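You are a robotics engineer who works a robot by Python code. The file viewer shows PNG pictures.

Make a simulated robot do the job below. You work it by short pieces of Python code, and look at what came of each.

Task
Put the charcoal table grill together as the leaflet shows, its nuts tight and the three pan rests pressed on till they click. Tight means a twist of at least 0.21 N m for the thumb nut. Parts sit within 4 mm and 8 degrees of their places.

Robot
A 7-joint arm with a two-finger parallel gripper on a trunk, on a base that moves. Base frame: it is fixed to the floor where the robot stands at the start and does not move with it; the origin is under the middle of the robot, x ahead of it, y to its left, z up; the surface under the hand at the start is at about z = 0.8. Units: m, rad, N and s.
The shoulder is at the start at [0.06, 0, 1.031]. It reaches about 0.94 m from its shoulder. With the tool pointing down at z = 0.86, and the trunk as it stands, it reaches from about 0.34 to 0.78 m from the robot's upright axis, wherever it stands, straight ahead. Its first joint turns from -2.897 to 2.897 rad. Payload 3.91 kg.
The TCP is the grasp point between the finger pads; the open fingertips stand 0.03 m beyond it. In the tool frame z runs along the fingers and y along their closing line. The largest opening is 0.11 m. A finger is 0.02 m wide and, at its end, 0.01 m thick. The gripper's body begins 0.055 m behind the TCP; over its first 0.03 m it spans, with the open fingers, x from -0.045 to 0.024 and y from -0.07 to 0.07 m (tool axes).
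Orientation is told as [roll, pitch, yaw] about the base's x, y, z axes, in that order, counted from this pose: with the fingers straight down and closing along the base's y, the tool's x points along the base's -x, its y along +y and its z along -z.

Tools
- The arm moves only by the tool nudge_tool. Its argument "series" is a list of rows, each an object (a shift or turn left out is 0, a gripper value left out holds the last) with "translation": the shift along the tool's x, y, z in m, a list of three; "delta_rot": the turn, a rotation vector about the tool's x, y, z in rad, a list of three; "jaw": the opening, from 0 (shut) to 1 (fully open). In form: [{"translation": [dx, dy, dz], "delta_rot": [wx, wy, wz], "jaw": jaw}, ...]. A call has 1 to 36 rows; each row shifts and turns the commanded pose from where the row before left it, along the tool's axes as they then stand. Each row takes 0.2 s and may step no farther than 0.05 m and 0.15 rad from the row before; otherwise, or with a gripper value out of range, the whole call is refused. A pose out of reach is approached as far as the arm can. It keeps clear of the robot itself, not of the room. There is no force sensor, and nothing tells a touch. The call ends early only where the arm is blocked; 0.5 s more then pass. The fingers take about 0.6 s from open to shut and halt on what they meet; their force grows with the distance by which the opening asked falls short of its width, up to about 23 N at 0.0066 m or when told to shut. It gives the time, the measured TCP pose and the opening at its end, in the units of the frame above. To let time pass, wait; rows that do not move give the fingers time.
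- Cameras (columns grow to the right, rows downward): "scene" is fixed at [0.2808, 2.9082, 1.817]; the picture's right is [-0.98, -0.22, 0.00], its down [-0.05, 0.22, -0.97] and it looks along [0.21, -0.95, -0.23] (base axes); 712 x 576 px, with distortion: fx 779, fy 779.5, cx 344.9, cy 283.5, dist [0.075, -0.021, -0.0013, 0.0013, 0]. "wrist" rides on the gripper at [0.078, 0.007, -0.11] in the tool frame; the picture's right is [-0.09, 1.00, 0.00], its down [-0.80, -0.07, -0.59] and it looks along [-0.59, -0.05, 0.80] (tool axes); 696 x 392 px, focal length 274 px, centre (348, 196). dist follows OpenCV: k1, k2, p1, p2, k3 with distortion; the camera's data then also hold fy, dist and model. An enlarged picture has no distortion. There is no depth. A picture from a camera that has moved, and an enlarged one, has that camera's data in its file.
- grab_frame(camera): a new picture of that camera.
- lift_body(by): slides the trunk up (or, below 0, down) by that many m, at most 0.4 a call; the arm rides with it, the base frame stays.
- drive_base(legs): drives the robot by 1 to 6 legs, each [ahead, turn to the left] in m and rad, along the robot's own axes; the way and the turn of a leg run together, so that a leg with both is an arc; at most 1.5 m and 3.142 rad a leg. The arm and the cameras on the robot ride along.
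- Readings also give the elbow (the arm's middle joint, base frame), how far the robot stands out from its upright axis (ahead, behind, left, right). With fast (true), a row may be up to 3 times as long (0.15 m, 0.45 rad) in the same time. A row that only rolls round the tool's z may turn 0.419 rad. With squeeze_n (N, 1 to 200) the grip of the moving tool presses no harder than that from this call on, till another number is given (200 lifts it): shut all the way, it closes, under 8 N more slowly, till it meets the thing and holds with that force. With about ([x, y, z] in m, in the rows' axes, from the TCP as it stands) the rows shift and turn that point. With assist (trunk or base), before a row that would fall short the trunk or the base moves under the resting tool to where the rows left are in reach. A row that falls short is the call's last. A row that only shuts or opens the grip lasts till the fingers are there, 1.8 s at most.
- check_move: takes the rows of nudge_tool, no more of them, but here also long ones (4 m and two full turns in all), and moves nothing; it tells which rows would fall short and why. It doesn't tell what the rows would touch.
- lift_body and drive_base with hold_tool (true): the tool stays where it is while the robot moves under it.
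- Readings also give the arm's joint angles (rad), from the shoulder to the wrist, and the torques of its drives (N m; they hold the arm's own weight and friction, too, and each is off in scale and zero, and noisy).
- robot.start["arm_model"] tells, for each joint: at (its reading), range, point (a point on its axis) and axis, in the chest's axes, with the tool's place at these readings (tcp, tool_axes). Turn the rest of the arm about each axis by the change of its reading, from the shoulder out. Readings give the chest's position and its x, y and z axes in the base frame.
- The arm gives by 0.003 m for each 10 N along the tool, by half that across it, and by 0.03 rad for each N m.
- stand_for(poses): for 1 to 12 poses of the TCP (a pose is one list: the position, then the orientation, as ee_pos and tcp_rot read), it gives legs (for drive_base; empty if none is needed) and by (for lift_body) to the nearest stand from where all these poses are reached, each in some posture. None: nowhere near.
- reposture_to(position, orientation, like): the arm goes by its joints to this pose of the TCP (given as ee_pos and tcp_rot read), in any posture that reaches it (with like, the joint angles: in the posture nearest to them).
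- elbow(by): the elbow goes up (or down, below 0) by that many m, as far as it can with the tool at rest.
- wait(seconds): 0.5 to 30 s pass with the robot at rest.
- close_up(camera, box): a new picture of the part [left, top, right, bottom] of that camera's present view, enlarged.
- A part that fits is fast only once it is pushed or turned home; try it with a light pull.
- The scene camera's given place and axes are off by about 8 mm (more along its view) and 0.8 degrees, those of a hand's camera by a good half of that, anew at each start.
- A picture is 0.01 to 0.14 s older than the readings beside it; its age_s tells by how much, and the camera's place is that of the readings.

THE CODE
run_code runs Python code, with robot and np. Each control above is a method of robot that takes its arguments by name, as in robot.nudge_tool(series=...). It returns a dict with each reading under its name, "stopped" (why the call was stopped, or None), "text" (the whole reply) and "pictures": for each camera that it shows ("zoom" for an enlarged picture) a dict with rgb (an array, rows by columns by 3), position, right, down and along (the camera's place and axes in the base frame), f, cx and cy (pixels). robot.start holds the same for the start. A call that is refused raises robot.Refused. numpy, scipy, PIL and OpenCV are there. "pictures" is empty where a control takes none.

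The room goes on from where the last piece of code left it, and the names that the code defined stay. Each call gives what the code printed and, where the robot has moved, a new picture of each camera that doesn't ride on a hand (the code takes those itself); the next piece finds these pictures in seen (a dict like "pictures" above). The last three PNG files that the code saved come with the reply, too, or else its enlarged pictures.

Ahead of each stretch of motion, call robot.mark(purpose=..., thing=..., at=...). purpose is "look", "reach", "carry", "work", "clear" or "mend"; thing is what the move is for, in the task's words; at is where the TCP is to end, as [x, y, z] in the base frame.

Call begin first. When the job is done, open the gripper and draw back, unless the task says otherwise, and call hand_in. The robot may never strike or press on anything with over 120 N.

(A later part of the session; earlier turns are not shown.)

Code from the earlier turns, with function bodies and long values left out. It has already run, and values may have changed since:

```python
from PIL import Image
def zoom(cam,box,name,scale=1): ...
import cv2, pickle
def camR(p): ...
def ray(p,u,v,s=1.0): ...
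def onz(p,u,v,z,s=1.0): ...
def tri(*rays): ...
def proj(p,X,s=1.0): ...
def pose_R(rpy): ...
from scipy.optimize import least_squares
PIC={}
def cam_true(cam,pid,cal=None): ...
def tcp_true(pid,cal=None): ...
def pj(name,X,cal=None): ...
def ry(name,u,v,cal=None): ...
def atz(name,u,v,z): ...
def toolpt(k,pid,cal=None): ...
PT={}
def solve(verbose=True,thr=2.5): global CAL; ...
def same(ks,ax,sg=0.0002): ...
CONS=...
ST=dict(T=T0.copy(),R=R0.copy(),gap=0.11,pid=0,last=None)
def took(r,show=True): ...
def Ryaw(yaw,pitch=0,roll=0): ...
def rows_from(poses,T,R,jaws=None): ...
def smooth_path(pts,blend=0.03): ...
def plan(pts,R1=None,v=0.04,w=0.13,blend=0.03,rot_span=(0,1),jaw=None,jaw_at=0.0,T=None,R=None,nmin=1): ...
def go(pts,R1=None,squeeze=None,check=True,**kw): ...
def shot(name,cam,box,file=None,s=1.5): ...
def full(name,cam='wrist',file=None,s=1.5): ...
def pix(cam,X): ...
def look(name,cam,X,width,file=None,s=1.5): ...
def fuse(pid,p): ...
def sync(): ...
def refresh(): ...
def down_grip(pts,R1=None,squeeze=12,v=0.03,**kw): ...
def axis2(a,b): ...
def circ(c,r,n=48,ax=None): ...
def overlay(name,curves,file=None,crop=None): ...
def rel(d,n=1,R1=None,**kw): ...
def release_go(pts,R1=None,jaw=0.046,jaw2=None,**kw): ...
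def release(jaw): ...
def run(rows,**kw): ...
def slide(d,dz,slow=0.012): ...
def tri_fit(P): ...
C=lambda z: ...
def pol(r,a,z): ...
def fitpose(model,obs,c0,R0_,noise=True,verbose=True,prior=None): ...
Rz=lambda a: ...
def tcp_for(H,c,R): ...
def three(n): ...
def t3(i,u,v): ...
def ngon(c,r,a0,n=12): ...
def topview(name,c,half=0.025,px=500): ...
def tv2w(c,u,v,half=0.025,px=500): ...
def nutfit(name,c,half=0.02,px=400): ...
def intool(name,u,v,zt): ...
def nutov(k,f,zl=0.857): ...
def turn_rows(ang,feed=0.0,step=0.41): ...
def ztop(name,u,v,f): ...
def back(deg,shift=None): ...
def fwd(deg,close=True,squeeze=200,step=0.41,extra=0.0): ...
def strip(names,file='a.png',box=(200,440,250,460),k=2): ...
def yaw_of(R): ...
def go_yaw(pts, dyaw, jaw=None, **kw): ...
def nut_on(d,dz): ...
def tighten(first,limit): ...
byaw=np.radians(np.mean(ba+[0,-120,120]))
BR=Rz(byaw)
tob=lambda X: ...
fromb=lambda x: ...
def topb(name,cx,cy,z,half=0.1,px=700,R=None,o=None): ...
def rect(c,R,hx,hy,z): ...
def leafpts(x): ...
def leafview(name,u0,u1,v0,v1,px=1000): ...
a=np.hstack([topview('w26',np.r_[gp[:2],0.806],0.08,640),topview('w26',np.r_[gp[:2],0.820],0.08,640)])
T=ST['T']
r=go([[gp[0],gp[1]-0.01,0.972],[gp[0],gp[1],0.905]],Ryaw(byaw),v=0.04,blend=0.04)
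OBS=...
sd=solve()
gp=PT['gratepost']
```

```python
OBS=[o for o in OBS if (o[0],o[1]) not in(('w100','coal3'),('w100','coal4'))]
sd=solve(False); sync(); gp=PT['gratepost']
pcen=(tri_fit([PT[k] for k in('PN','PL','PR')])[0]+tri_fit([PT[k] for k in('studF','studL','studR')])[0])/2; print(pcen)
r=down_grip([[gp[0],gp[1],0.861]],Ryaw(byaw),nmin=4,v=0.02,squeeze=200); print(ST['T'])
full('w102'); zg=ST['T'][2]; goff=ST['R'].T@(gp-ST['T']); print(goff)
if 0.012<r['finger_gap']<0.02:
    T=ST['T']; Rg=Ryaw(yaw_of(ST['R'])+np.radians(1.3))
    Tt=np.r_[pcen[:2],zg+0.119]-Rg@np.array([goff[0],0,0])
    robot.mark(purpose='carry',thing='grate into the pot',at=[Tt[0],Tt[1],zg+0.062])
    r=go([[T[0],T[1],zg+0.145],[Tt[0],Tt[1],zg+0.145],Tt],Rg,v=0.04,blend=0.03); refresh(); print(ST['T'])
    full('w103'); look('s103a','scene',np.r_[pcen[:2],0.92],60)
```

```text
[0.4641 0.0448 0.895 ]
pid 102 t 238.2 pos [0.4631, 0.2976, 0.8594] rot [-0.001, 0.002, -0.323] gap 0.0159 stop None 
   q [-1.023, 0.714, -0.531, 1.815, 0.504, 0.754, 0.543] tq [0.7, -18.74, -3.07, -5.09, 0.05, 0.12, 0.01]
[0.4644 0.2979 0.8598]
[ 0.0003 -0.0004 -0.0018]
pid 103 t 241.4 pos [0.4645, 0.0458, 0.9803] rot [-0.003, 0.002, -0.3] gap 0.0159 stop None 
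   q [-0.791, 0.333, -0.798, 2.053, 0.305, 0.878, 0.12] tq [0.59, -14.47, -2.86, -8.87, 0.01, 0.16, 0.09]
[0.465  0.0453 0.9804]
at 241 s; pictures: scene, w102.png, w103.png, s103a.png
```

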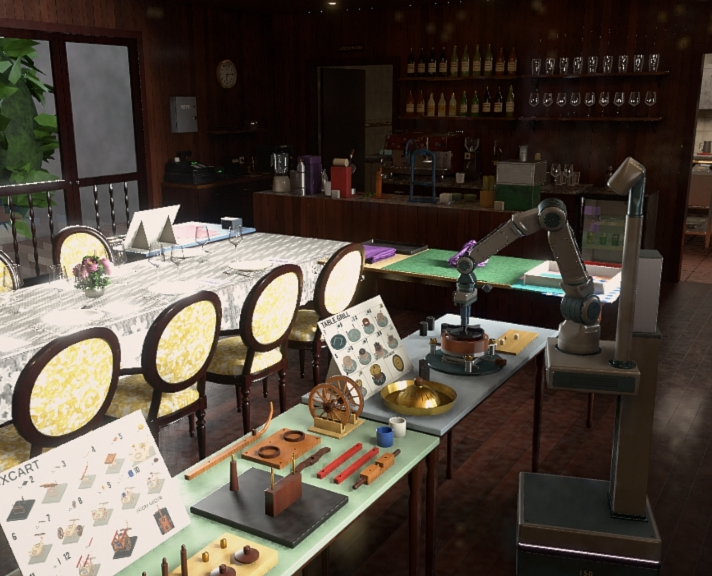

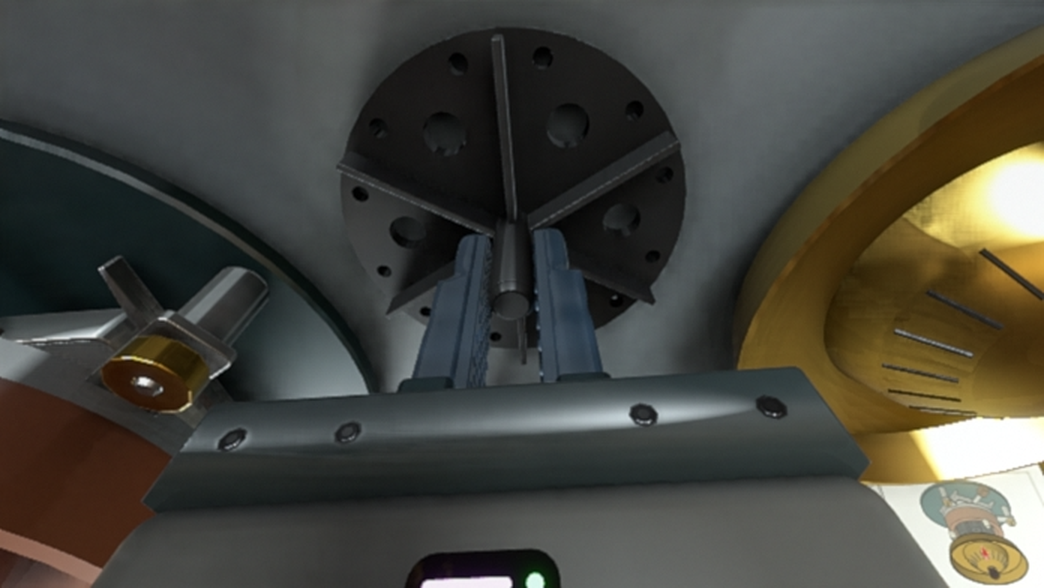

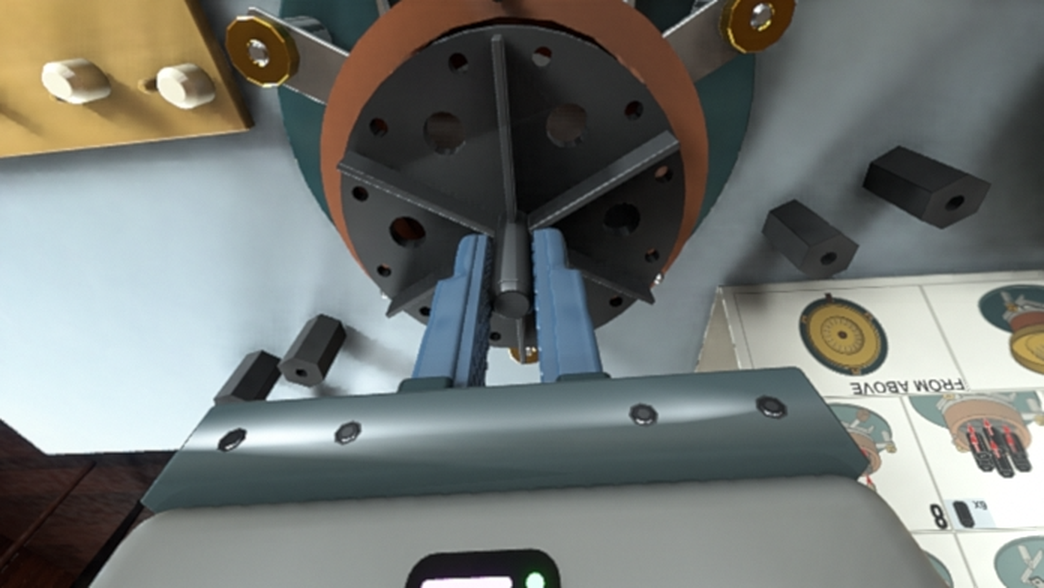

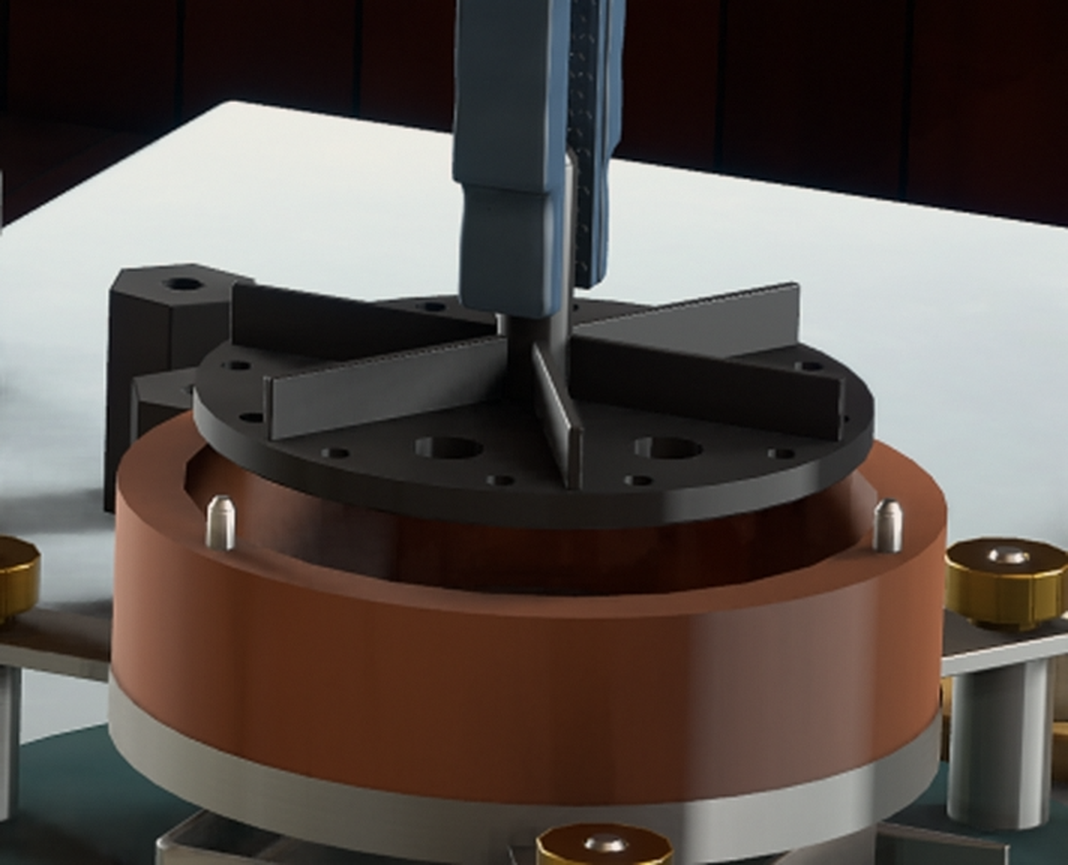

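```python
from scipy.ndimage import map_coordinates
def edges(name,P,N,rng=6,minG=6):
    # P: 3D points on the model curve, N: their 3D outward normals; returns found shown-pixel positions
    p,cam,pid,s=PIC[name]; im=cv2.GaussianBlur(p['rgb'].astype(np.float32),(0,0),0.8)
    uv=pj(name,P); n=pj(name,P+N*1e-4)-uv
    t=np.gradient(uv,axis=0); t/=np.linalg.norm(t,axis=1)[:,None]; m=np.stack([t[:,1],-t[:,0]],1); m*=np.sign((m*n).sum(1))[:,None]
    ks=np.arange(-rng,rng+0.01,0.25); out=[]
    for i in range(len(P)):
        q=((uv[i]+ks[:,None]*m[i])+0.5)/s-0.5
        if q.min()<1 or q[:,0].max()>im.shape[1]-2 or q[:,1].max()>im.shape[0]-2: continue
        v=np.stack([map_coordinates(im[...,c],[q[:,1],q[:,0]],order=1) for c in range(3)],1)
        g=np.linalg.norm(v[8:]-v[:-8],axis=1); j=np.argmax(g)
        if g[j]<minG or j==0 or j==len(g)-1: continue
        out.append((i,uv[i]+ks[j+4]*m[i],m[i]))
    return out
def fitcircle(views,c,r,free_r=True,free_z=False,iters=3,rng=6):
    c=np.array(c,float)
    for it in range(iters):
        data=[]
        for name,angs in views:
            for a0,a1 in angs:
                a=np.radians(np.arange(a0,a1,1.5)); D=np.stack([np.cos(a),np.sin(a),0*a],1)
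                E=edges(name,c+r*D,D,rng if it==0 else max(3,rng/2))
                if E: data.append((name,D[[e[0] for e in E]],np.array([e[1] for e in E]),np.array([e[2] for e in E])))
        def res(x): return np.concatenate([((pj(n,c+x[:3]*[1,1,free_z]+(r+x[3]*free_r)*D)-U)*M).sum(1) for n,D,U,M in data]+[x*10])
        s=least_squares(res,np.zeros(4),loss='soft_l1',f_scale=0.7,x_scale=0.001); c=c+s.x[:3]*[1,1,free_z]; r=r+s.x[3]*free_r
    return c,r,np.median(np.abs(s.fun)),len(s.fun)
shot('w103a','wrist',[195,0,495,240],'b.png')
zb=0.80+ST['T'][2]-zg
G=fitcircle([('w103a',[(20,130),(190,290)]),('s103a',[(-20,200)])],[0.4645,0.045,zb+0.007],0.072,free_z=True,rng=9)
Pp=fitcircle([('w103a',[(60,135),(190,265)]),('s103a',[(-20,200)])],[0.4641,0.0448,0.906],0.088,free_z=True,rng=9)
print(G,Pp,G[0]-Pp[0],zb)
overlay('w103a',[circ(G[0],G[1],96),circ(Pp[0],Pp[1],96)],'b.png'); overlay('s103a',[circ(G[0],G[1],96),circ(Pp[0],Pp[1],96),circ(Pp[0],0.073,96)],'a.png')
shot('w103leaf','wrist',[590,230,696,340],'c.png')
```

```text
(array([0.4646, 0.0452, 0.9283]), np.float64(0.0716843308603877), np.float64(0.9907611597541677), 260) (array([0.4645, 0.0455, 0.9066]), np.float64(0.08778503144224609), np.float64(0.4438296394291147), 240) [ 0.0001 -0.0004  0.0217] 0.9205409927096391
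at 241 s; pictures: b.png, a.png, c.png
```

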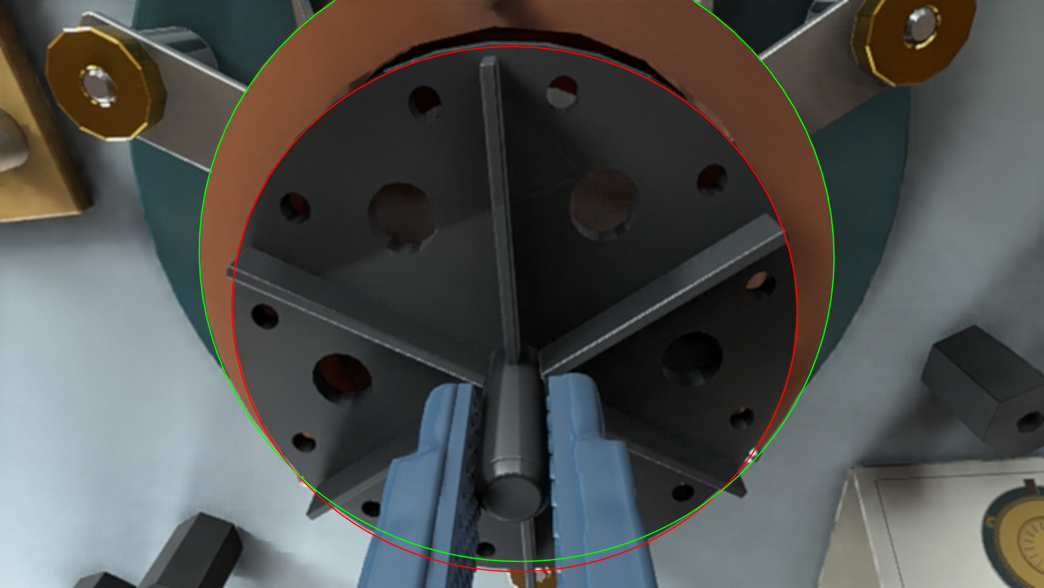

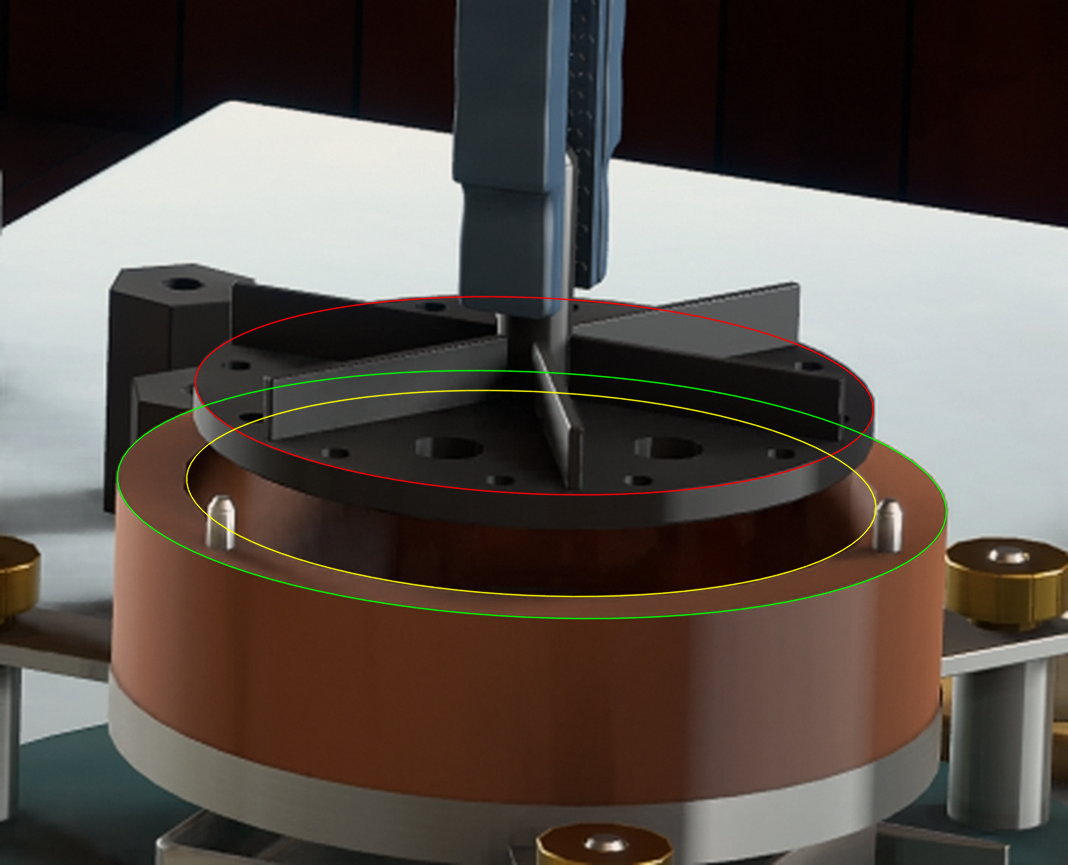

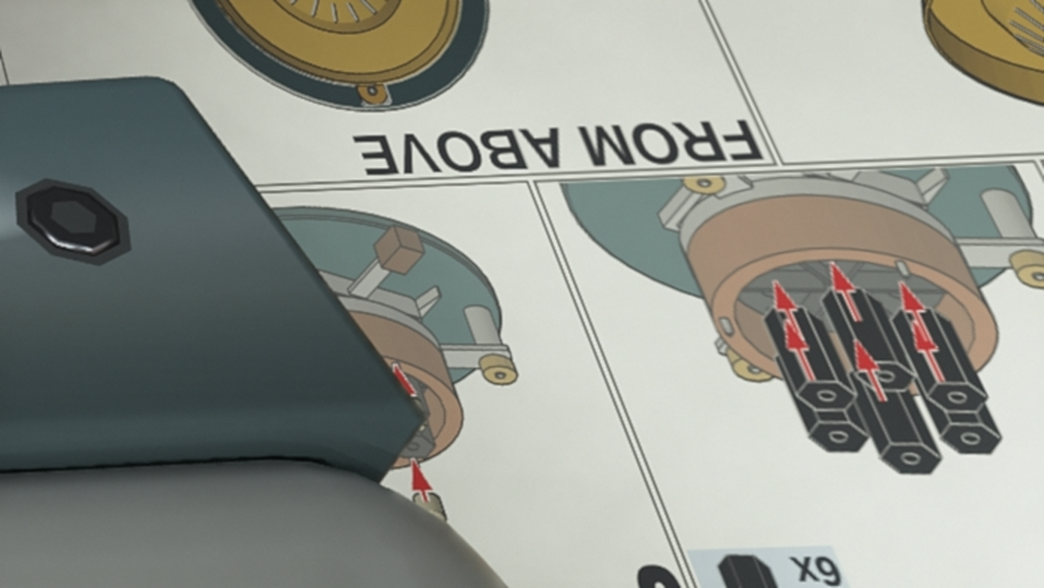

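```python
T=ST['T']; d=np.array([-0.0001,0.0003,0]); P=[T+d+[0,0,-z] for z in(0.006,0.012,0.016,0.020,0.026)]
r=run(rows_from([(p,ST['R']) for p in P],T,ST['R'])); refresh(); print(ST['T'])
look('s104a','scene',np.r_[pcen[:2],0.92],60)
c=np.array([0.4693,-0.4143,0])
overlay('w23',[circ(c+[0,0,0.810],0.0735),circ(c+[0,0,0.810],0.060),circ(c+[0,0,0.80],0.060)],'a.png')
Image.open('a.png').crop((80,0,600,400)).resize((1040,800),Image.LANCZOS).save('a.png')
Image.fromarray(leafview('w103leaf',0.48,0.76,0.38,0.70,1000)).save('b.png')
```

```text
pid 104 t 242.9 pos [0.4648, 0.0446, 0.9537] rot [-0.003, 0.002, -0.3] gap 0.0159 stop None 
   q [-0.754, 0.38, -0.759, 2.082, 0.354, 0.813, 0.079] tq [0.13, -15.27, -3.51, -8.54, 0.0, 0.14, 0.05]
[0.4648 0.0444 0.9538]
at 243 s; pictures: scene, s104a.png, a.png, b.png
```

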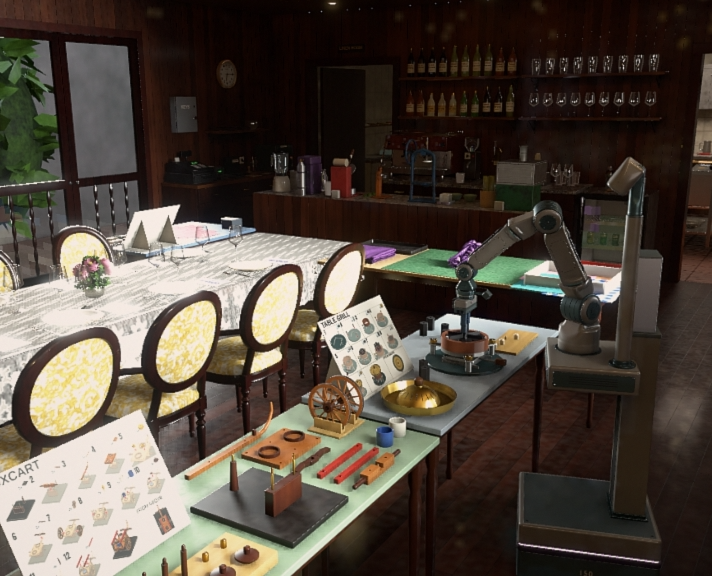

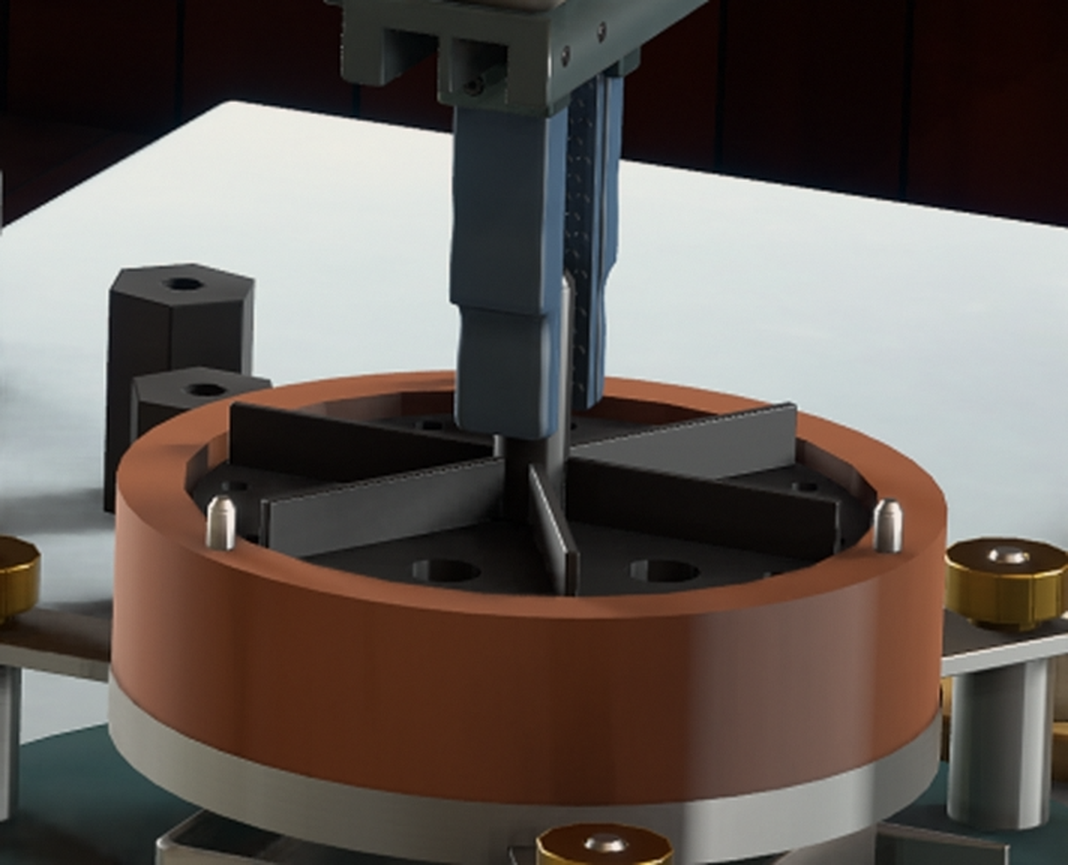

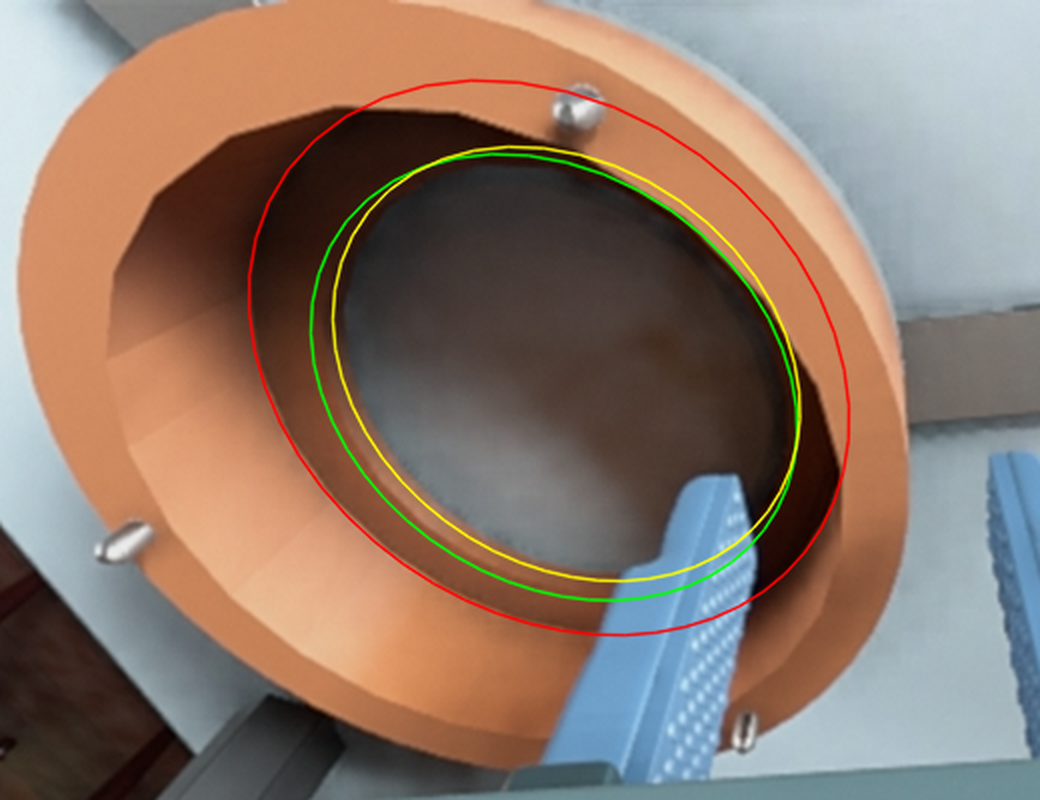

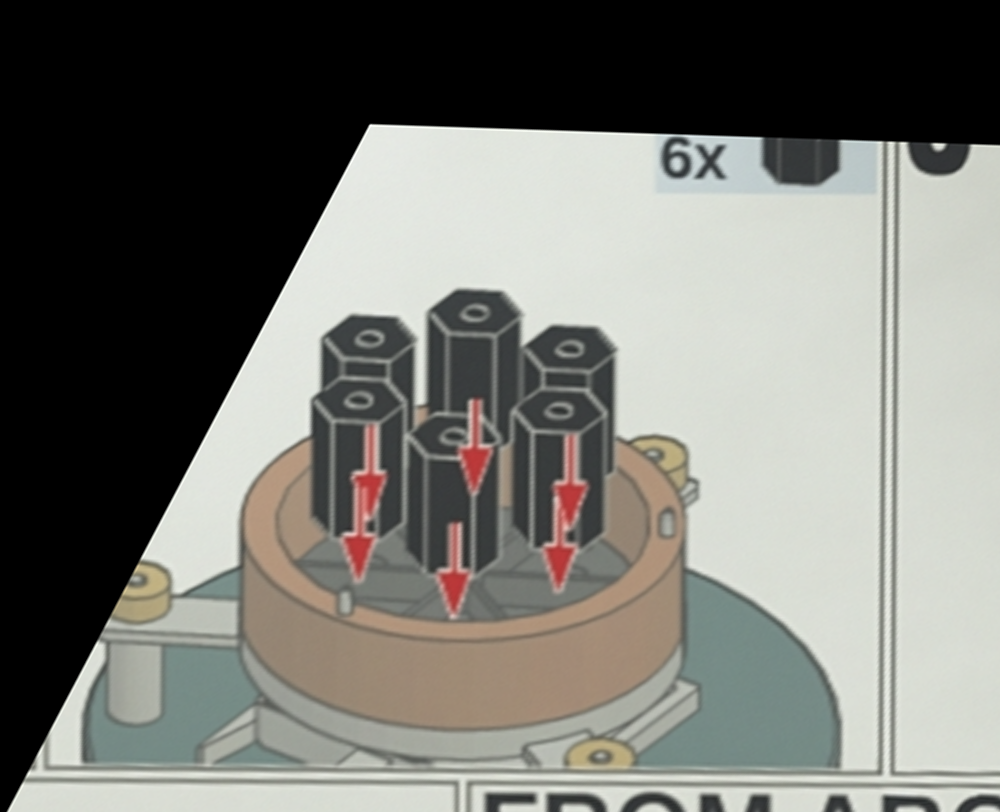

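```python
T=ST['T']; P=[T+[0.0002,0.0002,-z] for z in(0.007,0.016,0.024,0.030,0.0335)]
r=run(rows_from([(p,ST['R']) for p in P],T,ST['R'])); refresh(); print(ST['T'],ST['T'][2]-zg+0.8)
look('s105a','scene',np.r_[pcen[:2],0.92],60); full('w105')
a=np.hstack([topview('w103',PT[k],0.03,400) for k in('coal5','coal6','coal4')]); Image.fromarray(np.clip(a.astype(float)*2.2,0,255).astype(np.uint8)).save('a.png')
```

```text
pid 105 t 244.1 pos [0.4652, 0.0442, 0.9217] rot [0.0, 0.001, -0.301] gap 0.0159 stop None 
   q [-0.702, 0.438, -0.703, 2.11, 0.422, 0.735, 0.021] tq [-0.82, -13.46, -2.95, -7.37, -0.01, 0.06, 0.23]
[0.4657 0.0448 0.9227] 0.8628984555973878
at 244 s; pictures: scene, s105a.png, w105.png, a.png
```

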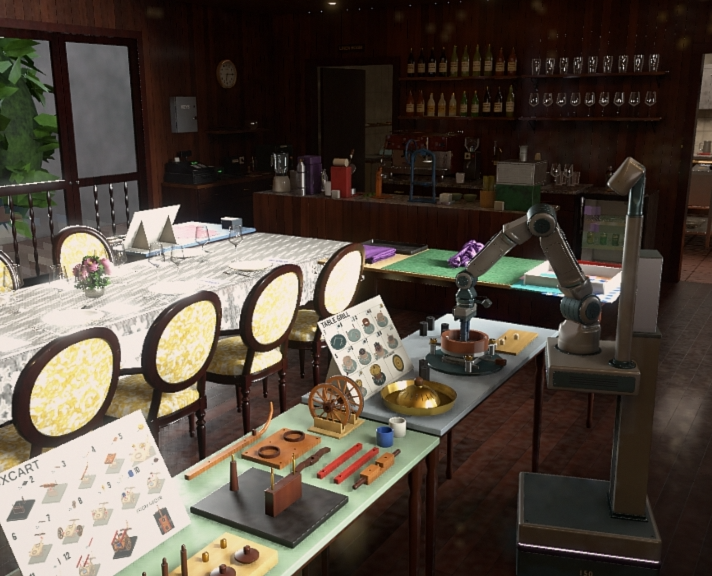

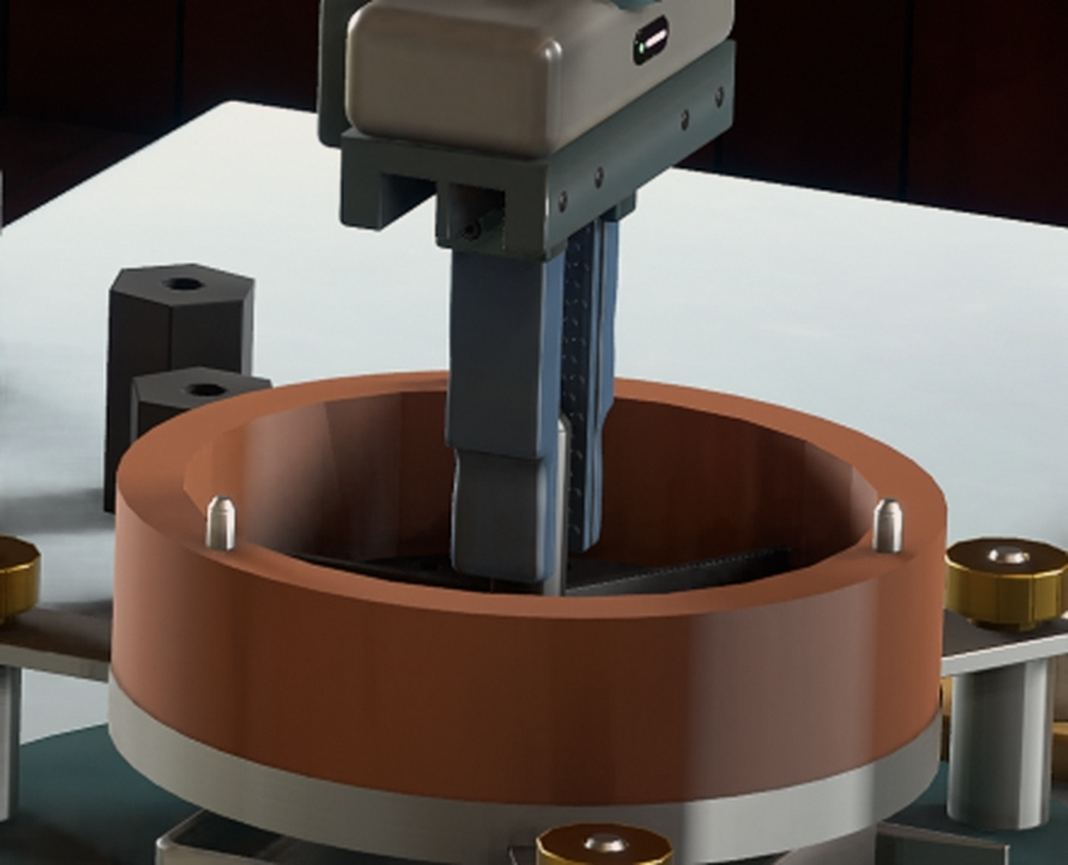

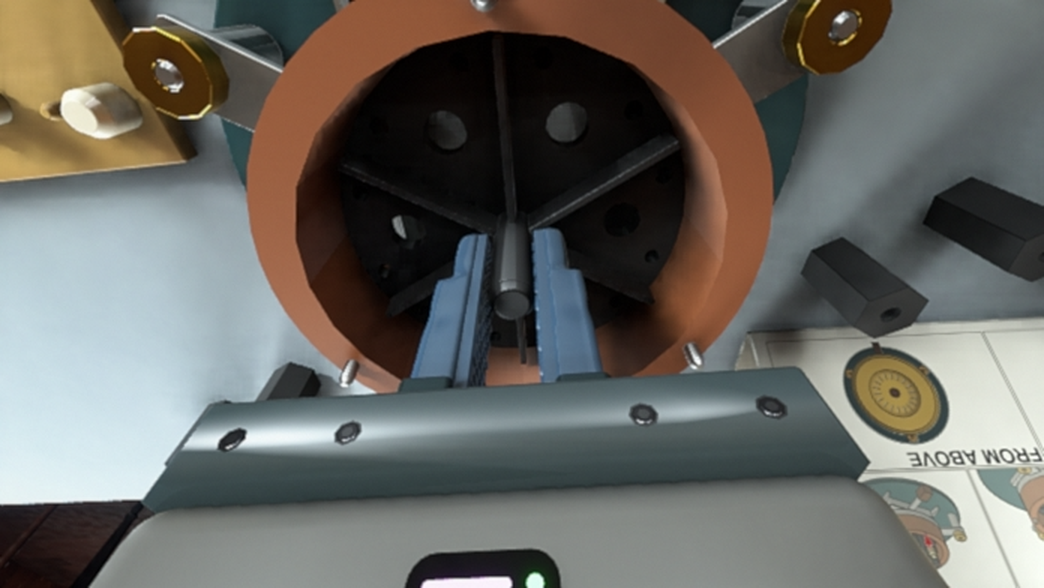

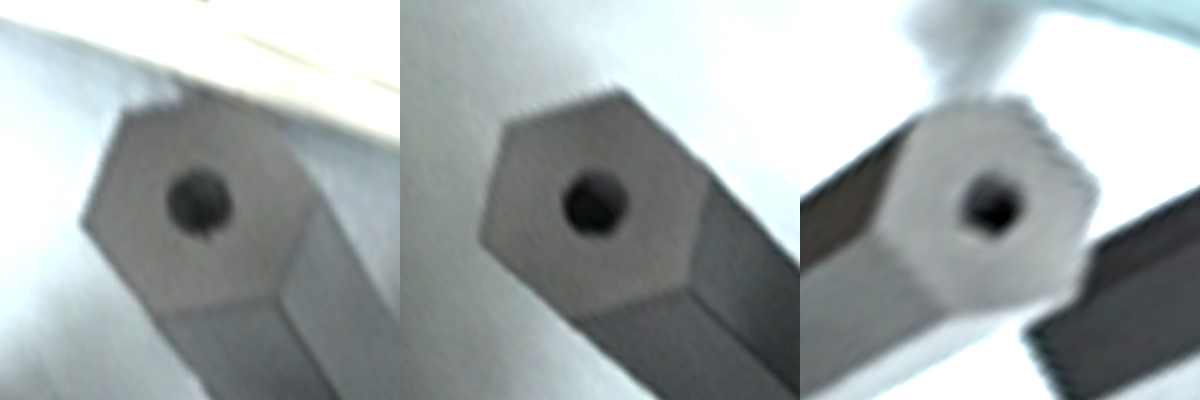

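```python
def hexfit(name,c,half=0.026,px=400,span=0.003):
    im=topview(name,c,half,px).astype(float); im=np.log(im+12); g=cv2.GaussianBlur(im,(0,0),1.5)
    gx=cv2.Sobel(g,-1,1,0);gy=cv2.Sobel(g,-1,0,1)
    t=np.linspace(0.1,0.9,9)[:,None,None]
    def score(x,r=None):
        V=ngon([x[0],x[1],0],x[3],x[2],6)[:,:2]; S=V[:-1]*(1-t)+V[1:]*t; n=(V[:-1]+V[1:])/2-x[:2]; n/=np.linalg.norm(n,axis=1)[:,None]
        co=[(half-S[...,0])/(2*half)*px-0.5,(half-S[...,1])/(2*half)*px-0.5]
        e=sum((map_coordinates(gy[...,k],co,order=1)*n[:,0]+map_coordinates(gx[...,k],co,order=1)*n[:,1])**2 for k in range(3))
        return -np.sqrt(np.sqrt(e)).mean()
    cand=[np.array([dx,dy,a,0.0183]) for dx in np.arange(-span,span+1e-6,0.00075) for dy in np.arange(-span,span+1e-6,0.00075) for a in np.radians(np.arange(0,60,4))]
    x=min(cand,key=score)
    from scipy.optimize import minimize
    sc=np.array([0.0005,0.0005,0.03,0.0003]); x=x+minimize(lambda y:score(x+y*sc),np.zeros(4),method='Nelder-Mead',options=dict(initial_simplex=np.vstack([np.zeros(4),np.eye(4)]),xatol=0.02,fatol=1e-5)).x*sc
    return np.array([c[0]+x[0],c[1]+x[1],c[2]]),np.degrees(x[2])%60,x[3]
def coal_hover(k,yaw,zc=0.985):
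    s=PT[k]; T=ST['T']
    robot.mark(purpose='reach',thing='briquette',at=[s[0],s[1],0.870])
    d=(s-T)[:2]; d/=np.linalg.norm(d)
    r=go_yaw([[T[0],T[1],zc],[s[0]-0.015*d[0],s[1]-0.015*d[1],zc-0.01],[s[0],s[1],0.905]],np.radians(yaw)-yaw_of(ST['R']),blend=0.035,v=0.045,rot_span=(0.1,0.92),w=0.145,jaw=0.05,jaw_at=0.3)
    n='w%da'%ST['pid']; look(n,'wrist',s,200,file='tmp.png')
    c,a,rr=hexfit(n,s); print(k,'seen',c,'vertex',a,'r',rr,'off',c-s)
    overlay(n,[ngon(c,rr,np.radians(a),6)],'a.png'); return c,a
robot.mark(purpose='clear',thing='grate',at=[float(a) for a in ST['T']])
release(0.04); refresh(); shot('w106a','wrist',[195,0,495,240],'tmp.png')
c,a=coal_hover('coal5',-19.4)
look('s107a','scene',np.r_[pcen[:2],0.92],60); full('w107')
```

```text
pid 106 t 244.7 pos [0.4658, 0.0447, 0.9206] rot [0.0, 0.001, -0.299] gap 0.0398 stop None 
   q [-0.698, 0.442, -0.702, 2.11, 0.424, 0.735, 0.019] tq [0.0, -13.11, -2.92, -5.14, -0.03, -0.04, 0.16]
pid 107 t 246.9 pos [0.598, 0.2136, 0.9047] rot [-0.011, 0.003, -0.34] gap 0.0497 stop None 
   q [-0.756, 0.82, -0.604, 1.47, 0.501, 1.018, 0.37] tq [0.36, -21.6, -3.79, -6.25, 0.18, 0.0, 0.0]
9 rows [0.5981 0.2139 0.9049]
coal5 seen [0.5995 0.2129 0.8546] vertex 38.72841847487445 r 0.018419996273674466 off [0.0002 0.0004 0.    ]
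at 247 s; pictures: scene, a.png, s107a.png, w107.png
```

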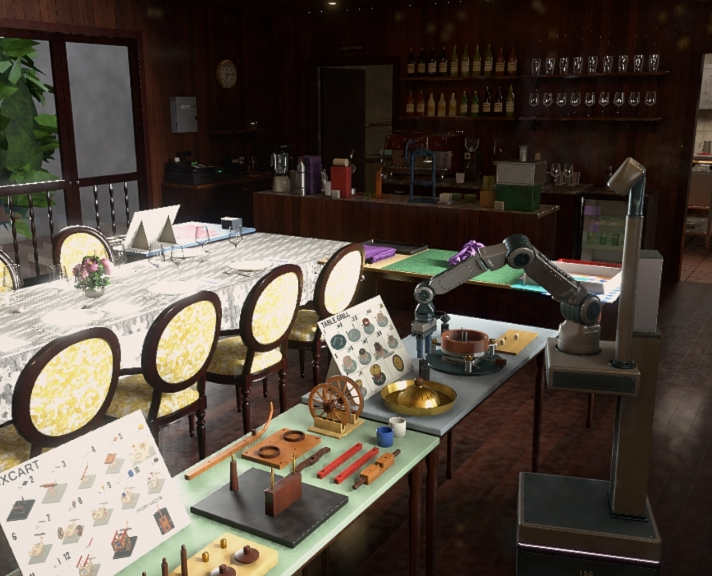

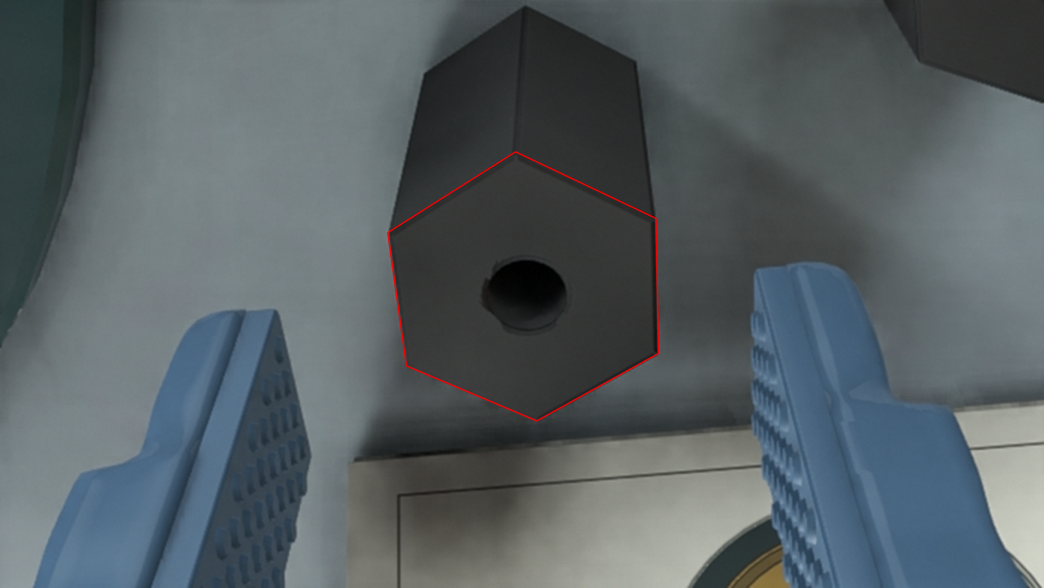

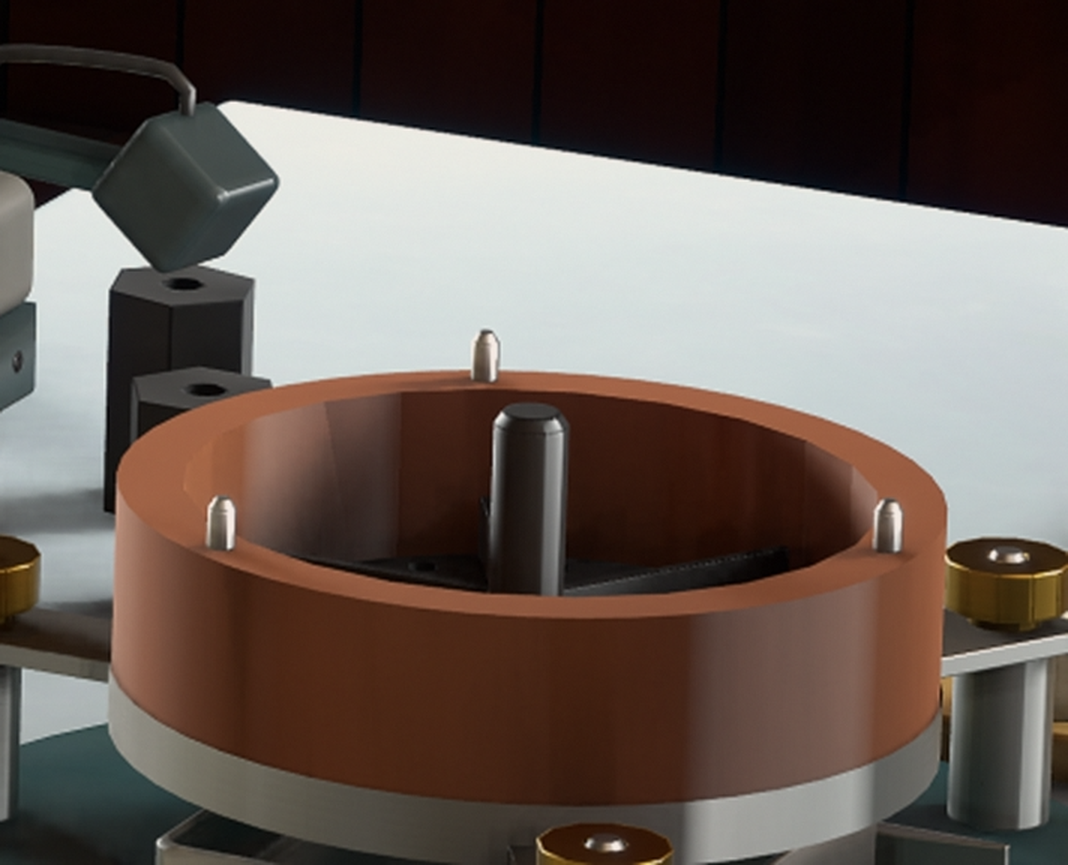

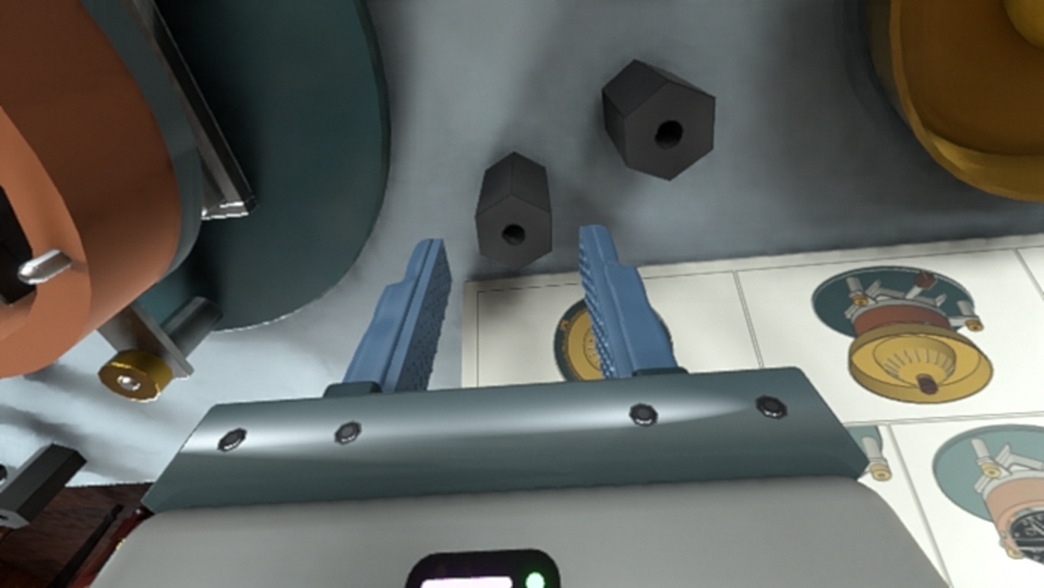

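```python
shot('w107leaf','wrist',[530,165,690,275],'tmp.png'); Image.fromarray(leafview('w107leaf',0.27,0.62,0.68,0.99,900)).save('b.png')
print('post',ztop('s107a',531,412,pcen),'fins',[np.degrees(np.arctan2(*(atz('w105',u,v,0.8825)-pcen)[1::-1]))%60 for u,v in((338,167),(680,143),(652,302),(388,316))])
print('post in wrist',atz('w105',511,304,0.9238))
gc=np.r_[(pcen[:2]+atz('w105',511,304,0.9238)[:2])/2,0.870]; print(gc)
def coal_take(c,a,theta,yawp):
    y0=np.degrees(yaw_of(ST['R'])); yg=y0+((a-y0+30)%60-30)     # a vertex points along the tool's x
    r=down_grip([[c[0],c[1],0.8712]],Ryaw(np.radians(yg)),nmin=4,v=0.02,squeeze=12); print(ST['T'],yg)
    if not 0.029<r['finger_gap']<0.034: full('wx'); raise RuntimeError('bad grip')
    zt=ST['T'][2]-0.8545
    n='w%da'%ST['pid']; look(n,'wrist',c,200,file='tmp.png')
    c2,a2,rr=hexfit(n,c,span=0.002); H=ST['R'].T@(c2-ST['T']); da=(a2-np.degrees(yaw_of(ST['R']))+30)%60-30
    print('in hand',H,da)
    goal=gc+pol(0.046,theta,0.0545); Rp=Ryaw(np.radians(yawp-da)); Tg=goal-Rp@H; T=ST['T']
    robot.mark(purpose='carry',thing='briquette onto the grate',at=[float(x) for x in Tg])
    r=go_yaw([[T[0],T[1],1.015],[Tg[0],Tg[1],1.015],Tg+[0,0,0.022]],np.radians(yawp-da)-yaw_of(ST['R']),blend=0.03,v=0.045,rot_span=(0.1,0.8),w=0.145)
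    print('left to go',Tg-ST['T']); n='w%da'%ST['pid']; shot(n,'wrist',[170,0,520,260],'a.png')
    return Tg,Rp,H
Tg,Rp,H=coal_take(c,a,71.2,-18.8)
```

```text
post [0.4648 0.0448 0.9239] fins [np.float64(42.28527441321134), np.float64(39.86483158056237), np.float64(40.20707136029036), np.float64(42.44280696461736)]
post in wrist [0.4654 0.0446 0.9238]
[0.4647 0.0447 0.87  ]
pid 108 t 249.3 pos [0.601, 0.2118, 0.8703] rot [0.005, -0.011, -0.369] gap 0.0316 stop None 
   q [-0.747, 0.869, -0.593, 1.492, 0.553, 0.941, 0.358] tq [0.28, -21.67, -4.01, -6.19, 0.08, 0.04, 0.03]
[0.601  0.2119 0.8714] -21.27158152512555
in hand [ 0.0011 -0.0002  0.0168] 0.21673515966510593
pid 109 t 251.7 pos [0.4789, 0.0862, 0.9629] rot [-0.001, 0.006, -0.331] gap 0.0315 stop None 
   q [-0.812, 0.408, -0.737, 2.005, 0.363, 0.864, 0.202] tq [0.52, -13.59, -2.68, -6.76, -0.02, 0.15, 0.1]
10 rows [0.4789 0.0874 0.9629]
left to go [ 0.0017  0.0006 -0.0216]
at 252 s; pictures: scene, b.png, tmp.png, a.png
```

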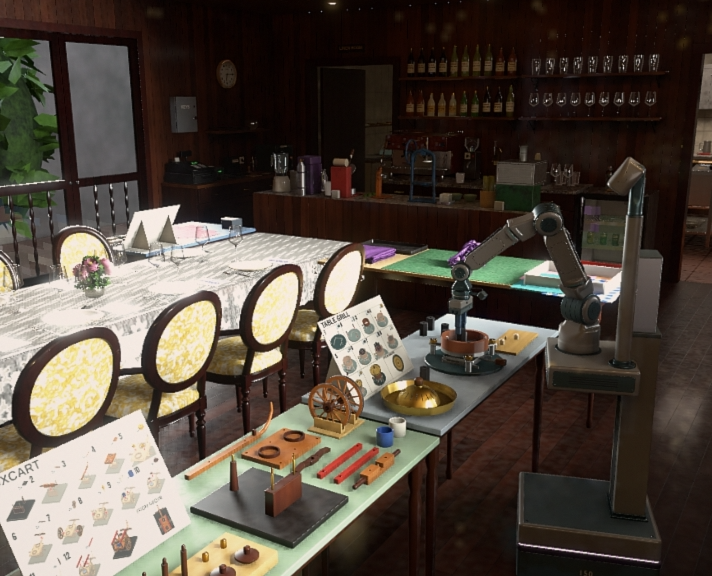

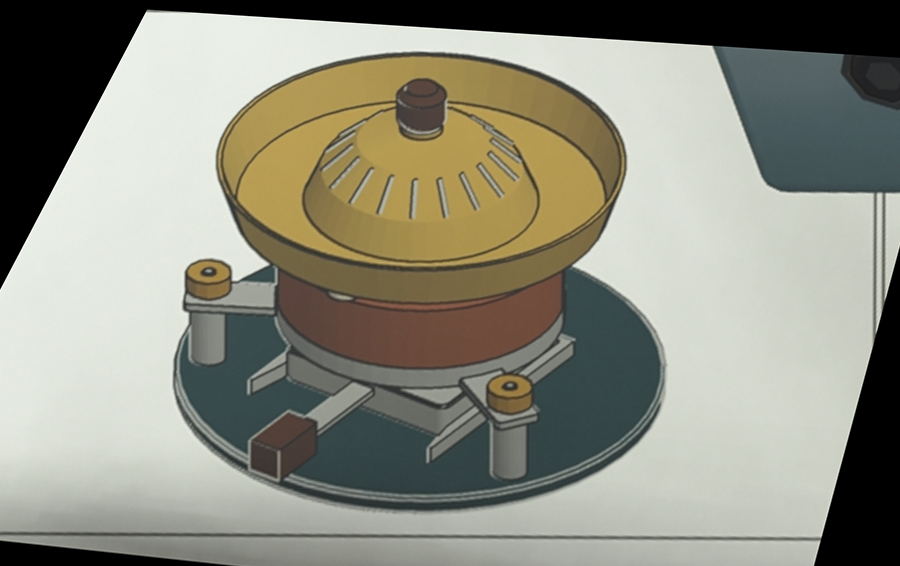

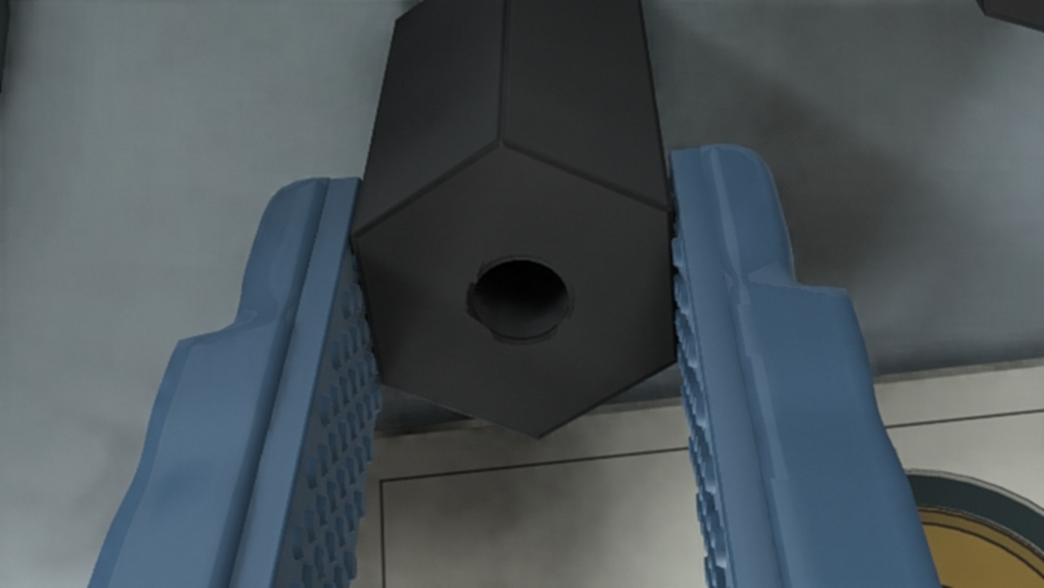

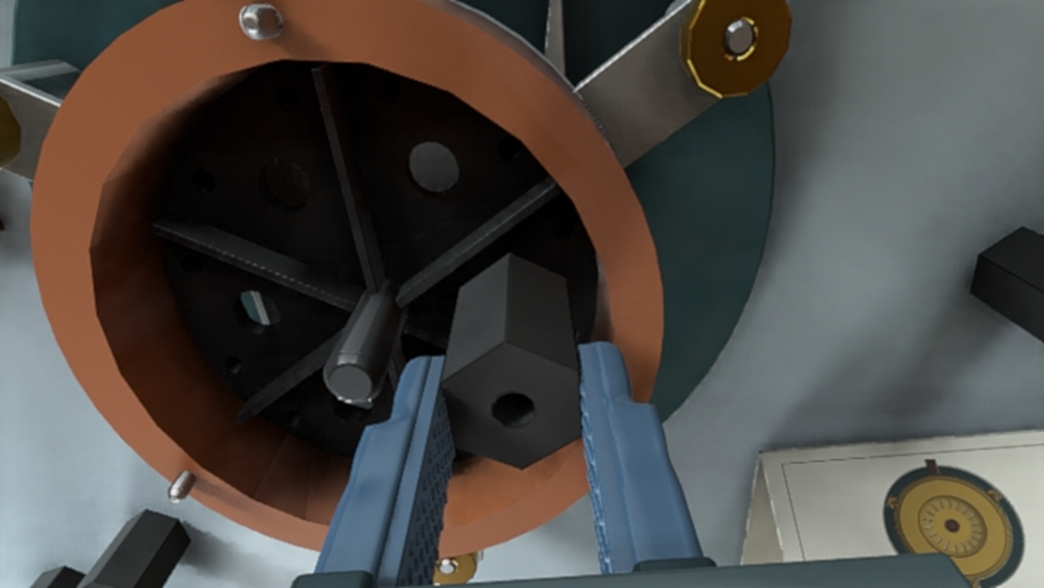

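```python
def coal_set(Tg,Rp):
    T=ST['T']; d=Tg-T
    assert np.linalg.norm(d[:2])<0.005
    dd=np.r_[d[:2]*0.85,0]
    P=[T+dd+[0,0,d[2]*k] for k in(0.25,0.6,0.88,1.0)]
    r=run(rows_from([(p,Rp) for p in P],T,ST['R'])); refresh(); print('set',ST['T']-Tg)
    robot.mark(purpose='clear',thing='briquette',at=[float(a) for a in ST['T']])
    release(0.042); refresh()
    n='w%da'%ST['pid']; shot(n,'wrist',[170,0,520,260],'b.png')
    c,a,rr=hexfit(n,Tg+Rp@H); v=c-gc
    print('placed: radius %.4f angle %.1f vertex %.1f'%(np.linalg.norm(v[:2]),np.degrees(np.arctan2(v[1],v[0]))%360,a),c-(Tg+Rp@H))
coal_set(Tg,Rp)
c,a=coal_hover('coal6',47.6)
```

```text
pid 110 t 252.7 pos [0.4818, 0.0881, 0.9408] rot [0.001, 0.006, -0.331] gap 0.0315 stop None 
   q [-0.782, 0.45, -0.705, 2.016, 0.401, 0.819, 0.173] tq [0.57, -14.27, -2.65, -5.81, 0.13, 0.02, 0.01]
set [0.0007 0.001  0.0002]
pid 111 t 253.3 pos [0.4817, 0.0881, 0.9408] rot [0.001, 0.004, -0.331] gap 0.0424 stop None 
   q [-0.782, 0.45, -0.705, 2.016, 0.401, 0.819, 0.173] tq [0.45, -14.16, -2.5, -6.15, 0.07, 0.1, 0.09]
placed: radius 0.0467 angle 72.2 vertex 40.4 [-0.0006  0.0009  0.    ]
pid 112 t 256.2 pos [0.5864, 0.279, 0.9034] rot [-0.007, 0.001, 0.831] gap 0.0505 stop None 
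   q [-0.707, 0.808, -0.356, 1.393, 0.297, 0.993, -0.543] tq [0.41, -22.36, -2.65, -6.3, 0.05, -0.01, 0.1]
12 rows [0.5865 0.2796 0.9036]
coal6 seen [0.5851 0.2811 0.8546] vertex 47.68473890567735 r 0.01828338601134262 off [-0.0009 -0.0003  0.    ]
at 256 s; pictures: scene, b.png, tmp.png, a.png
```

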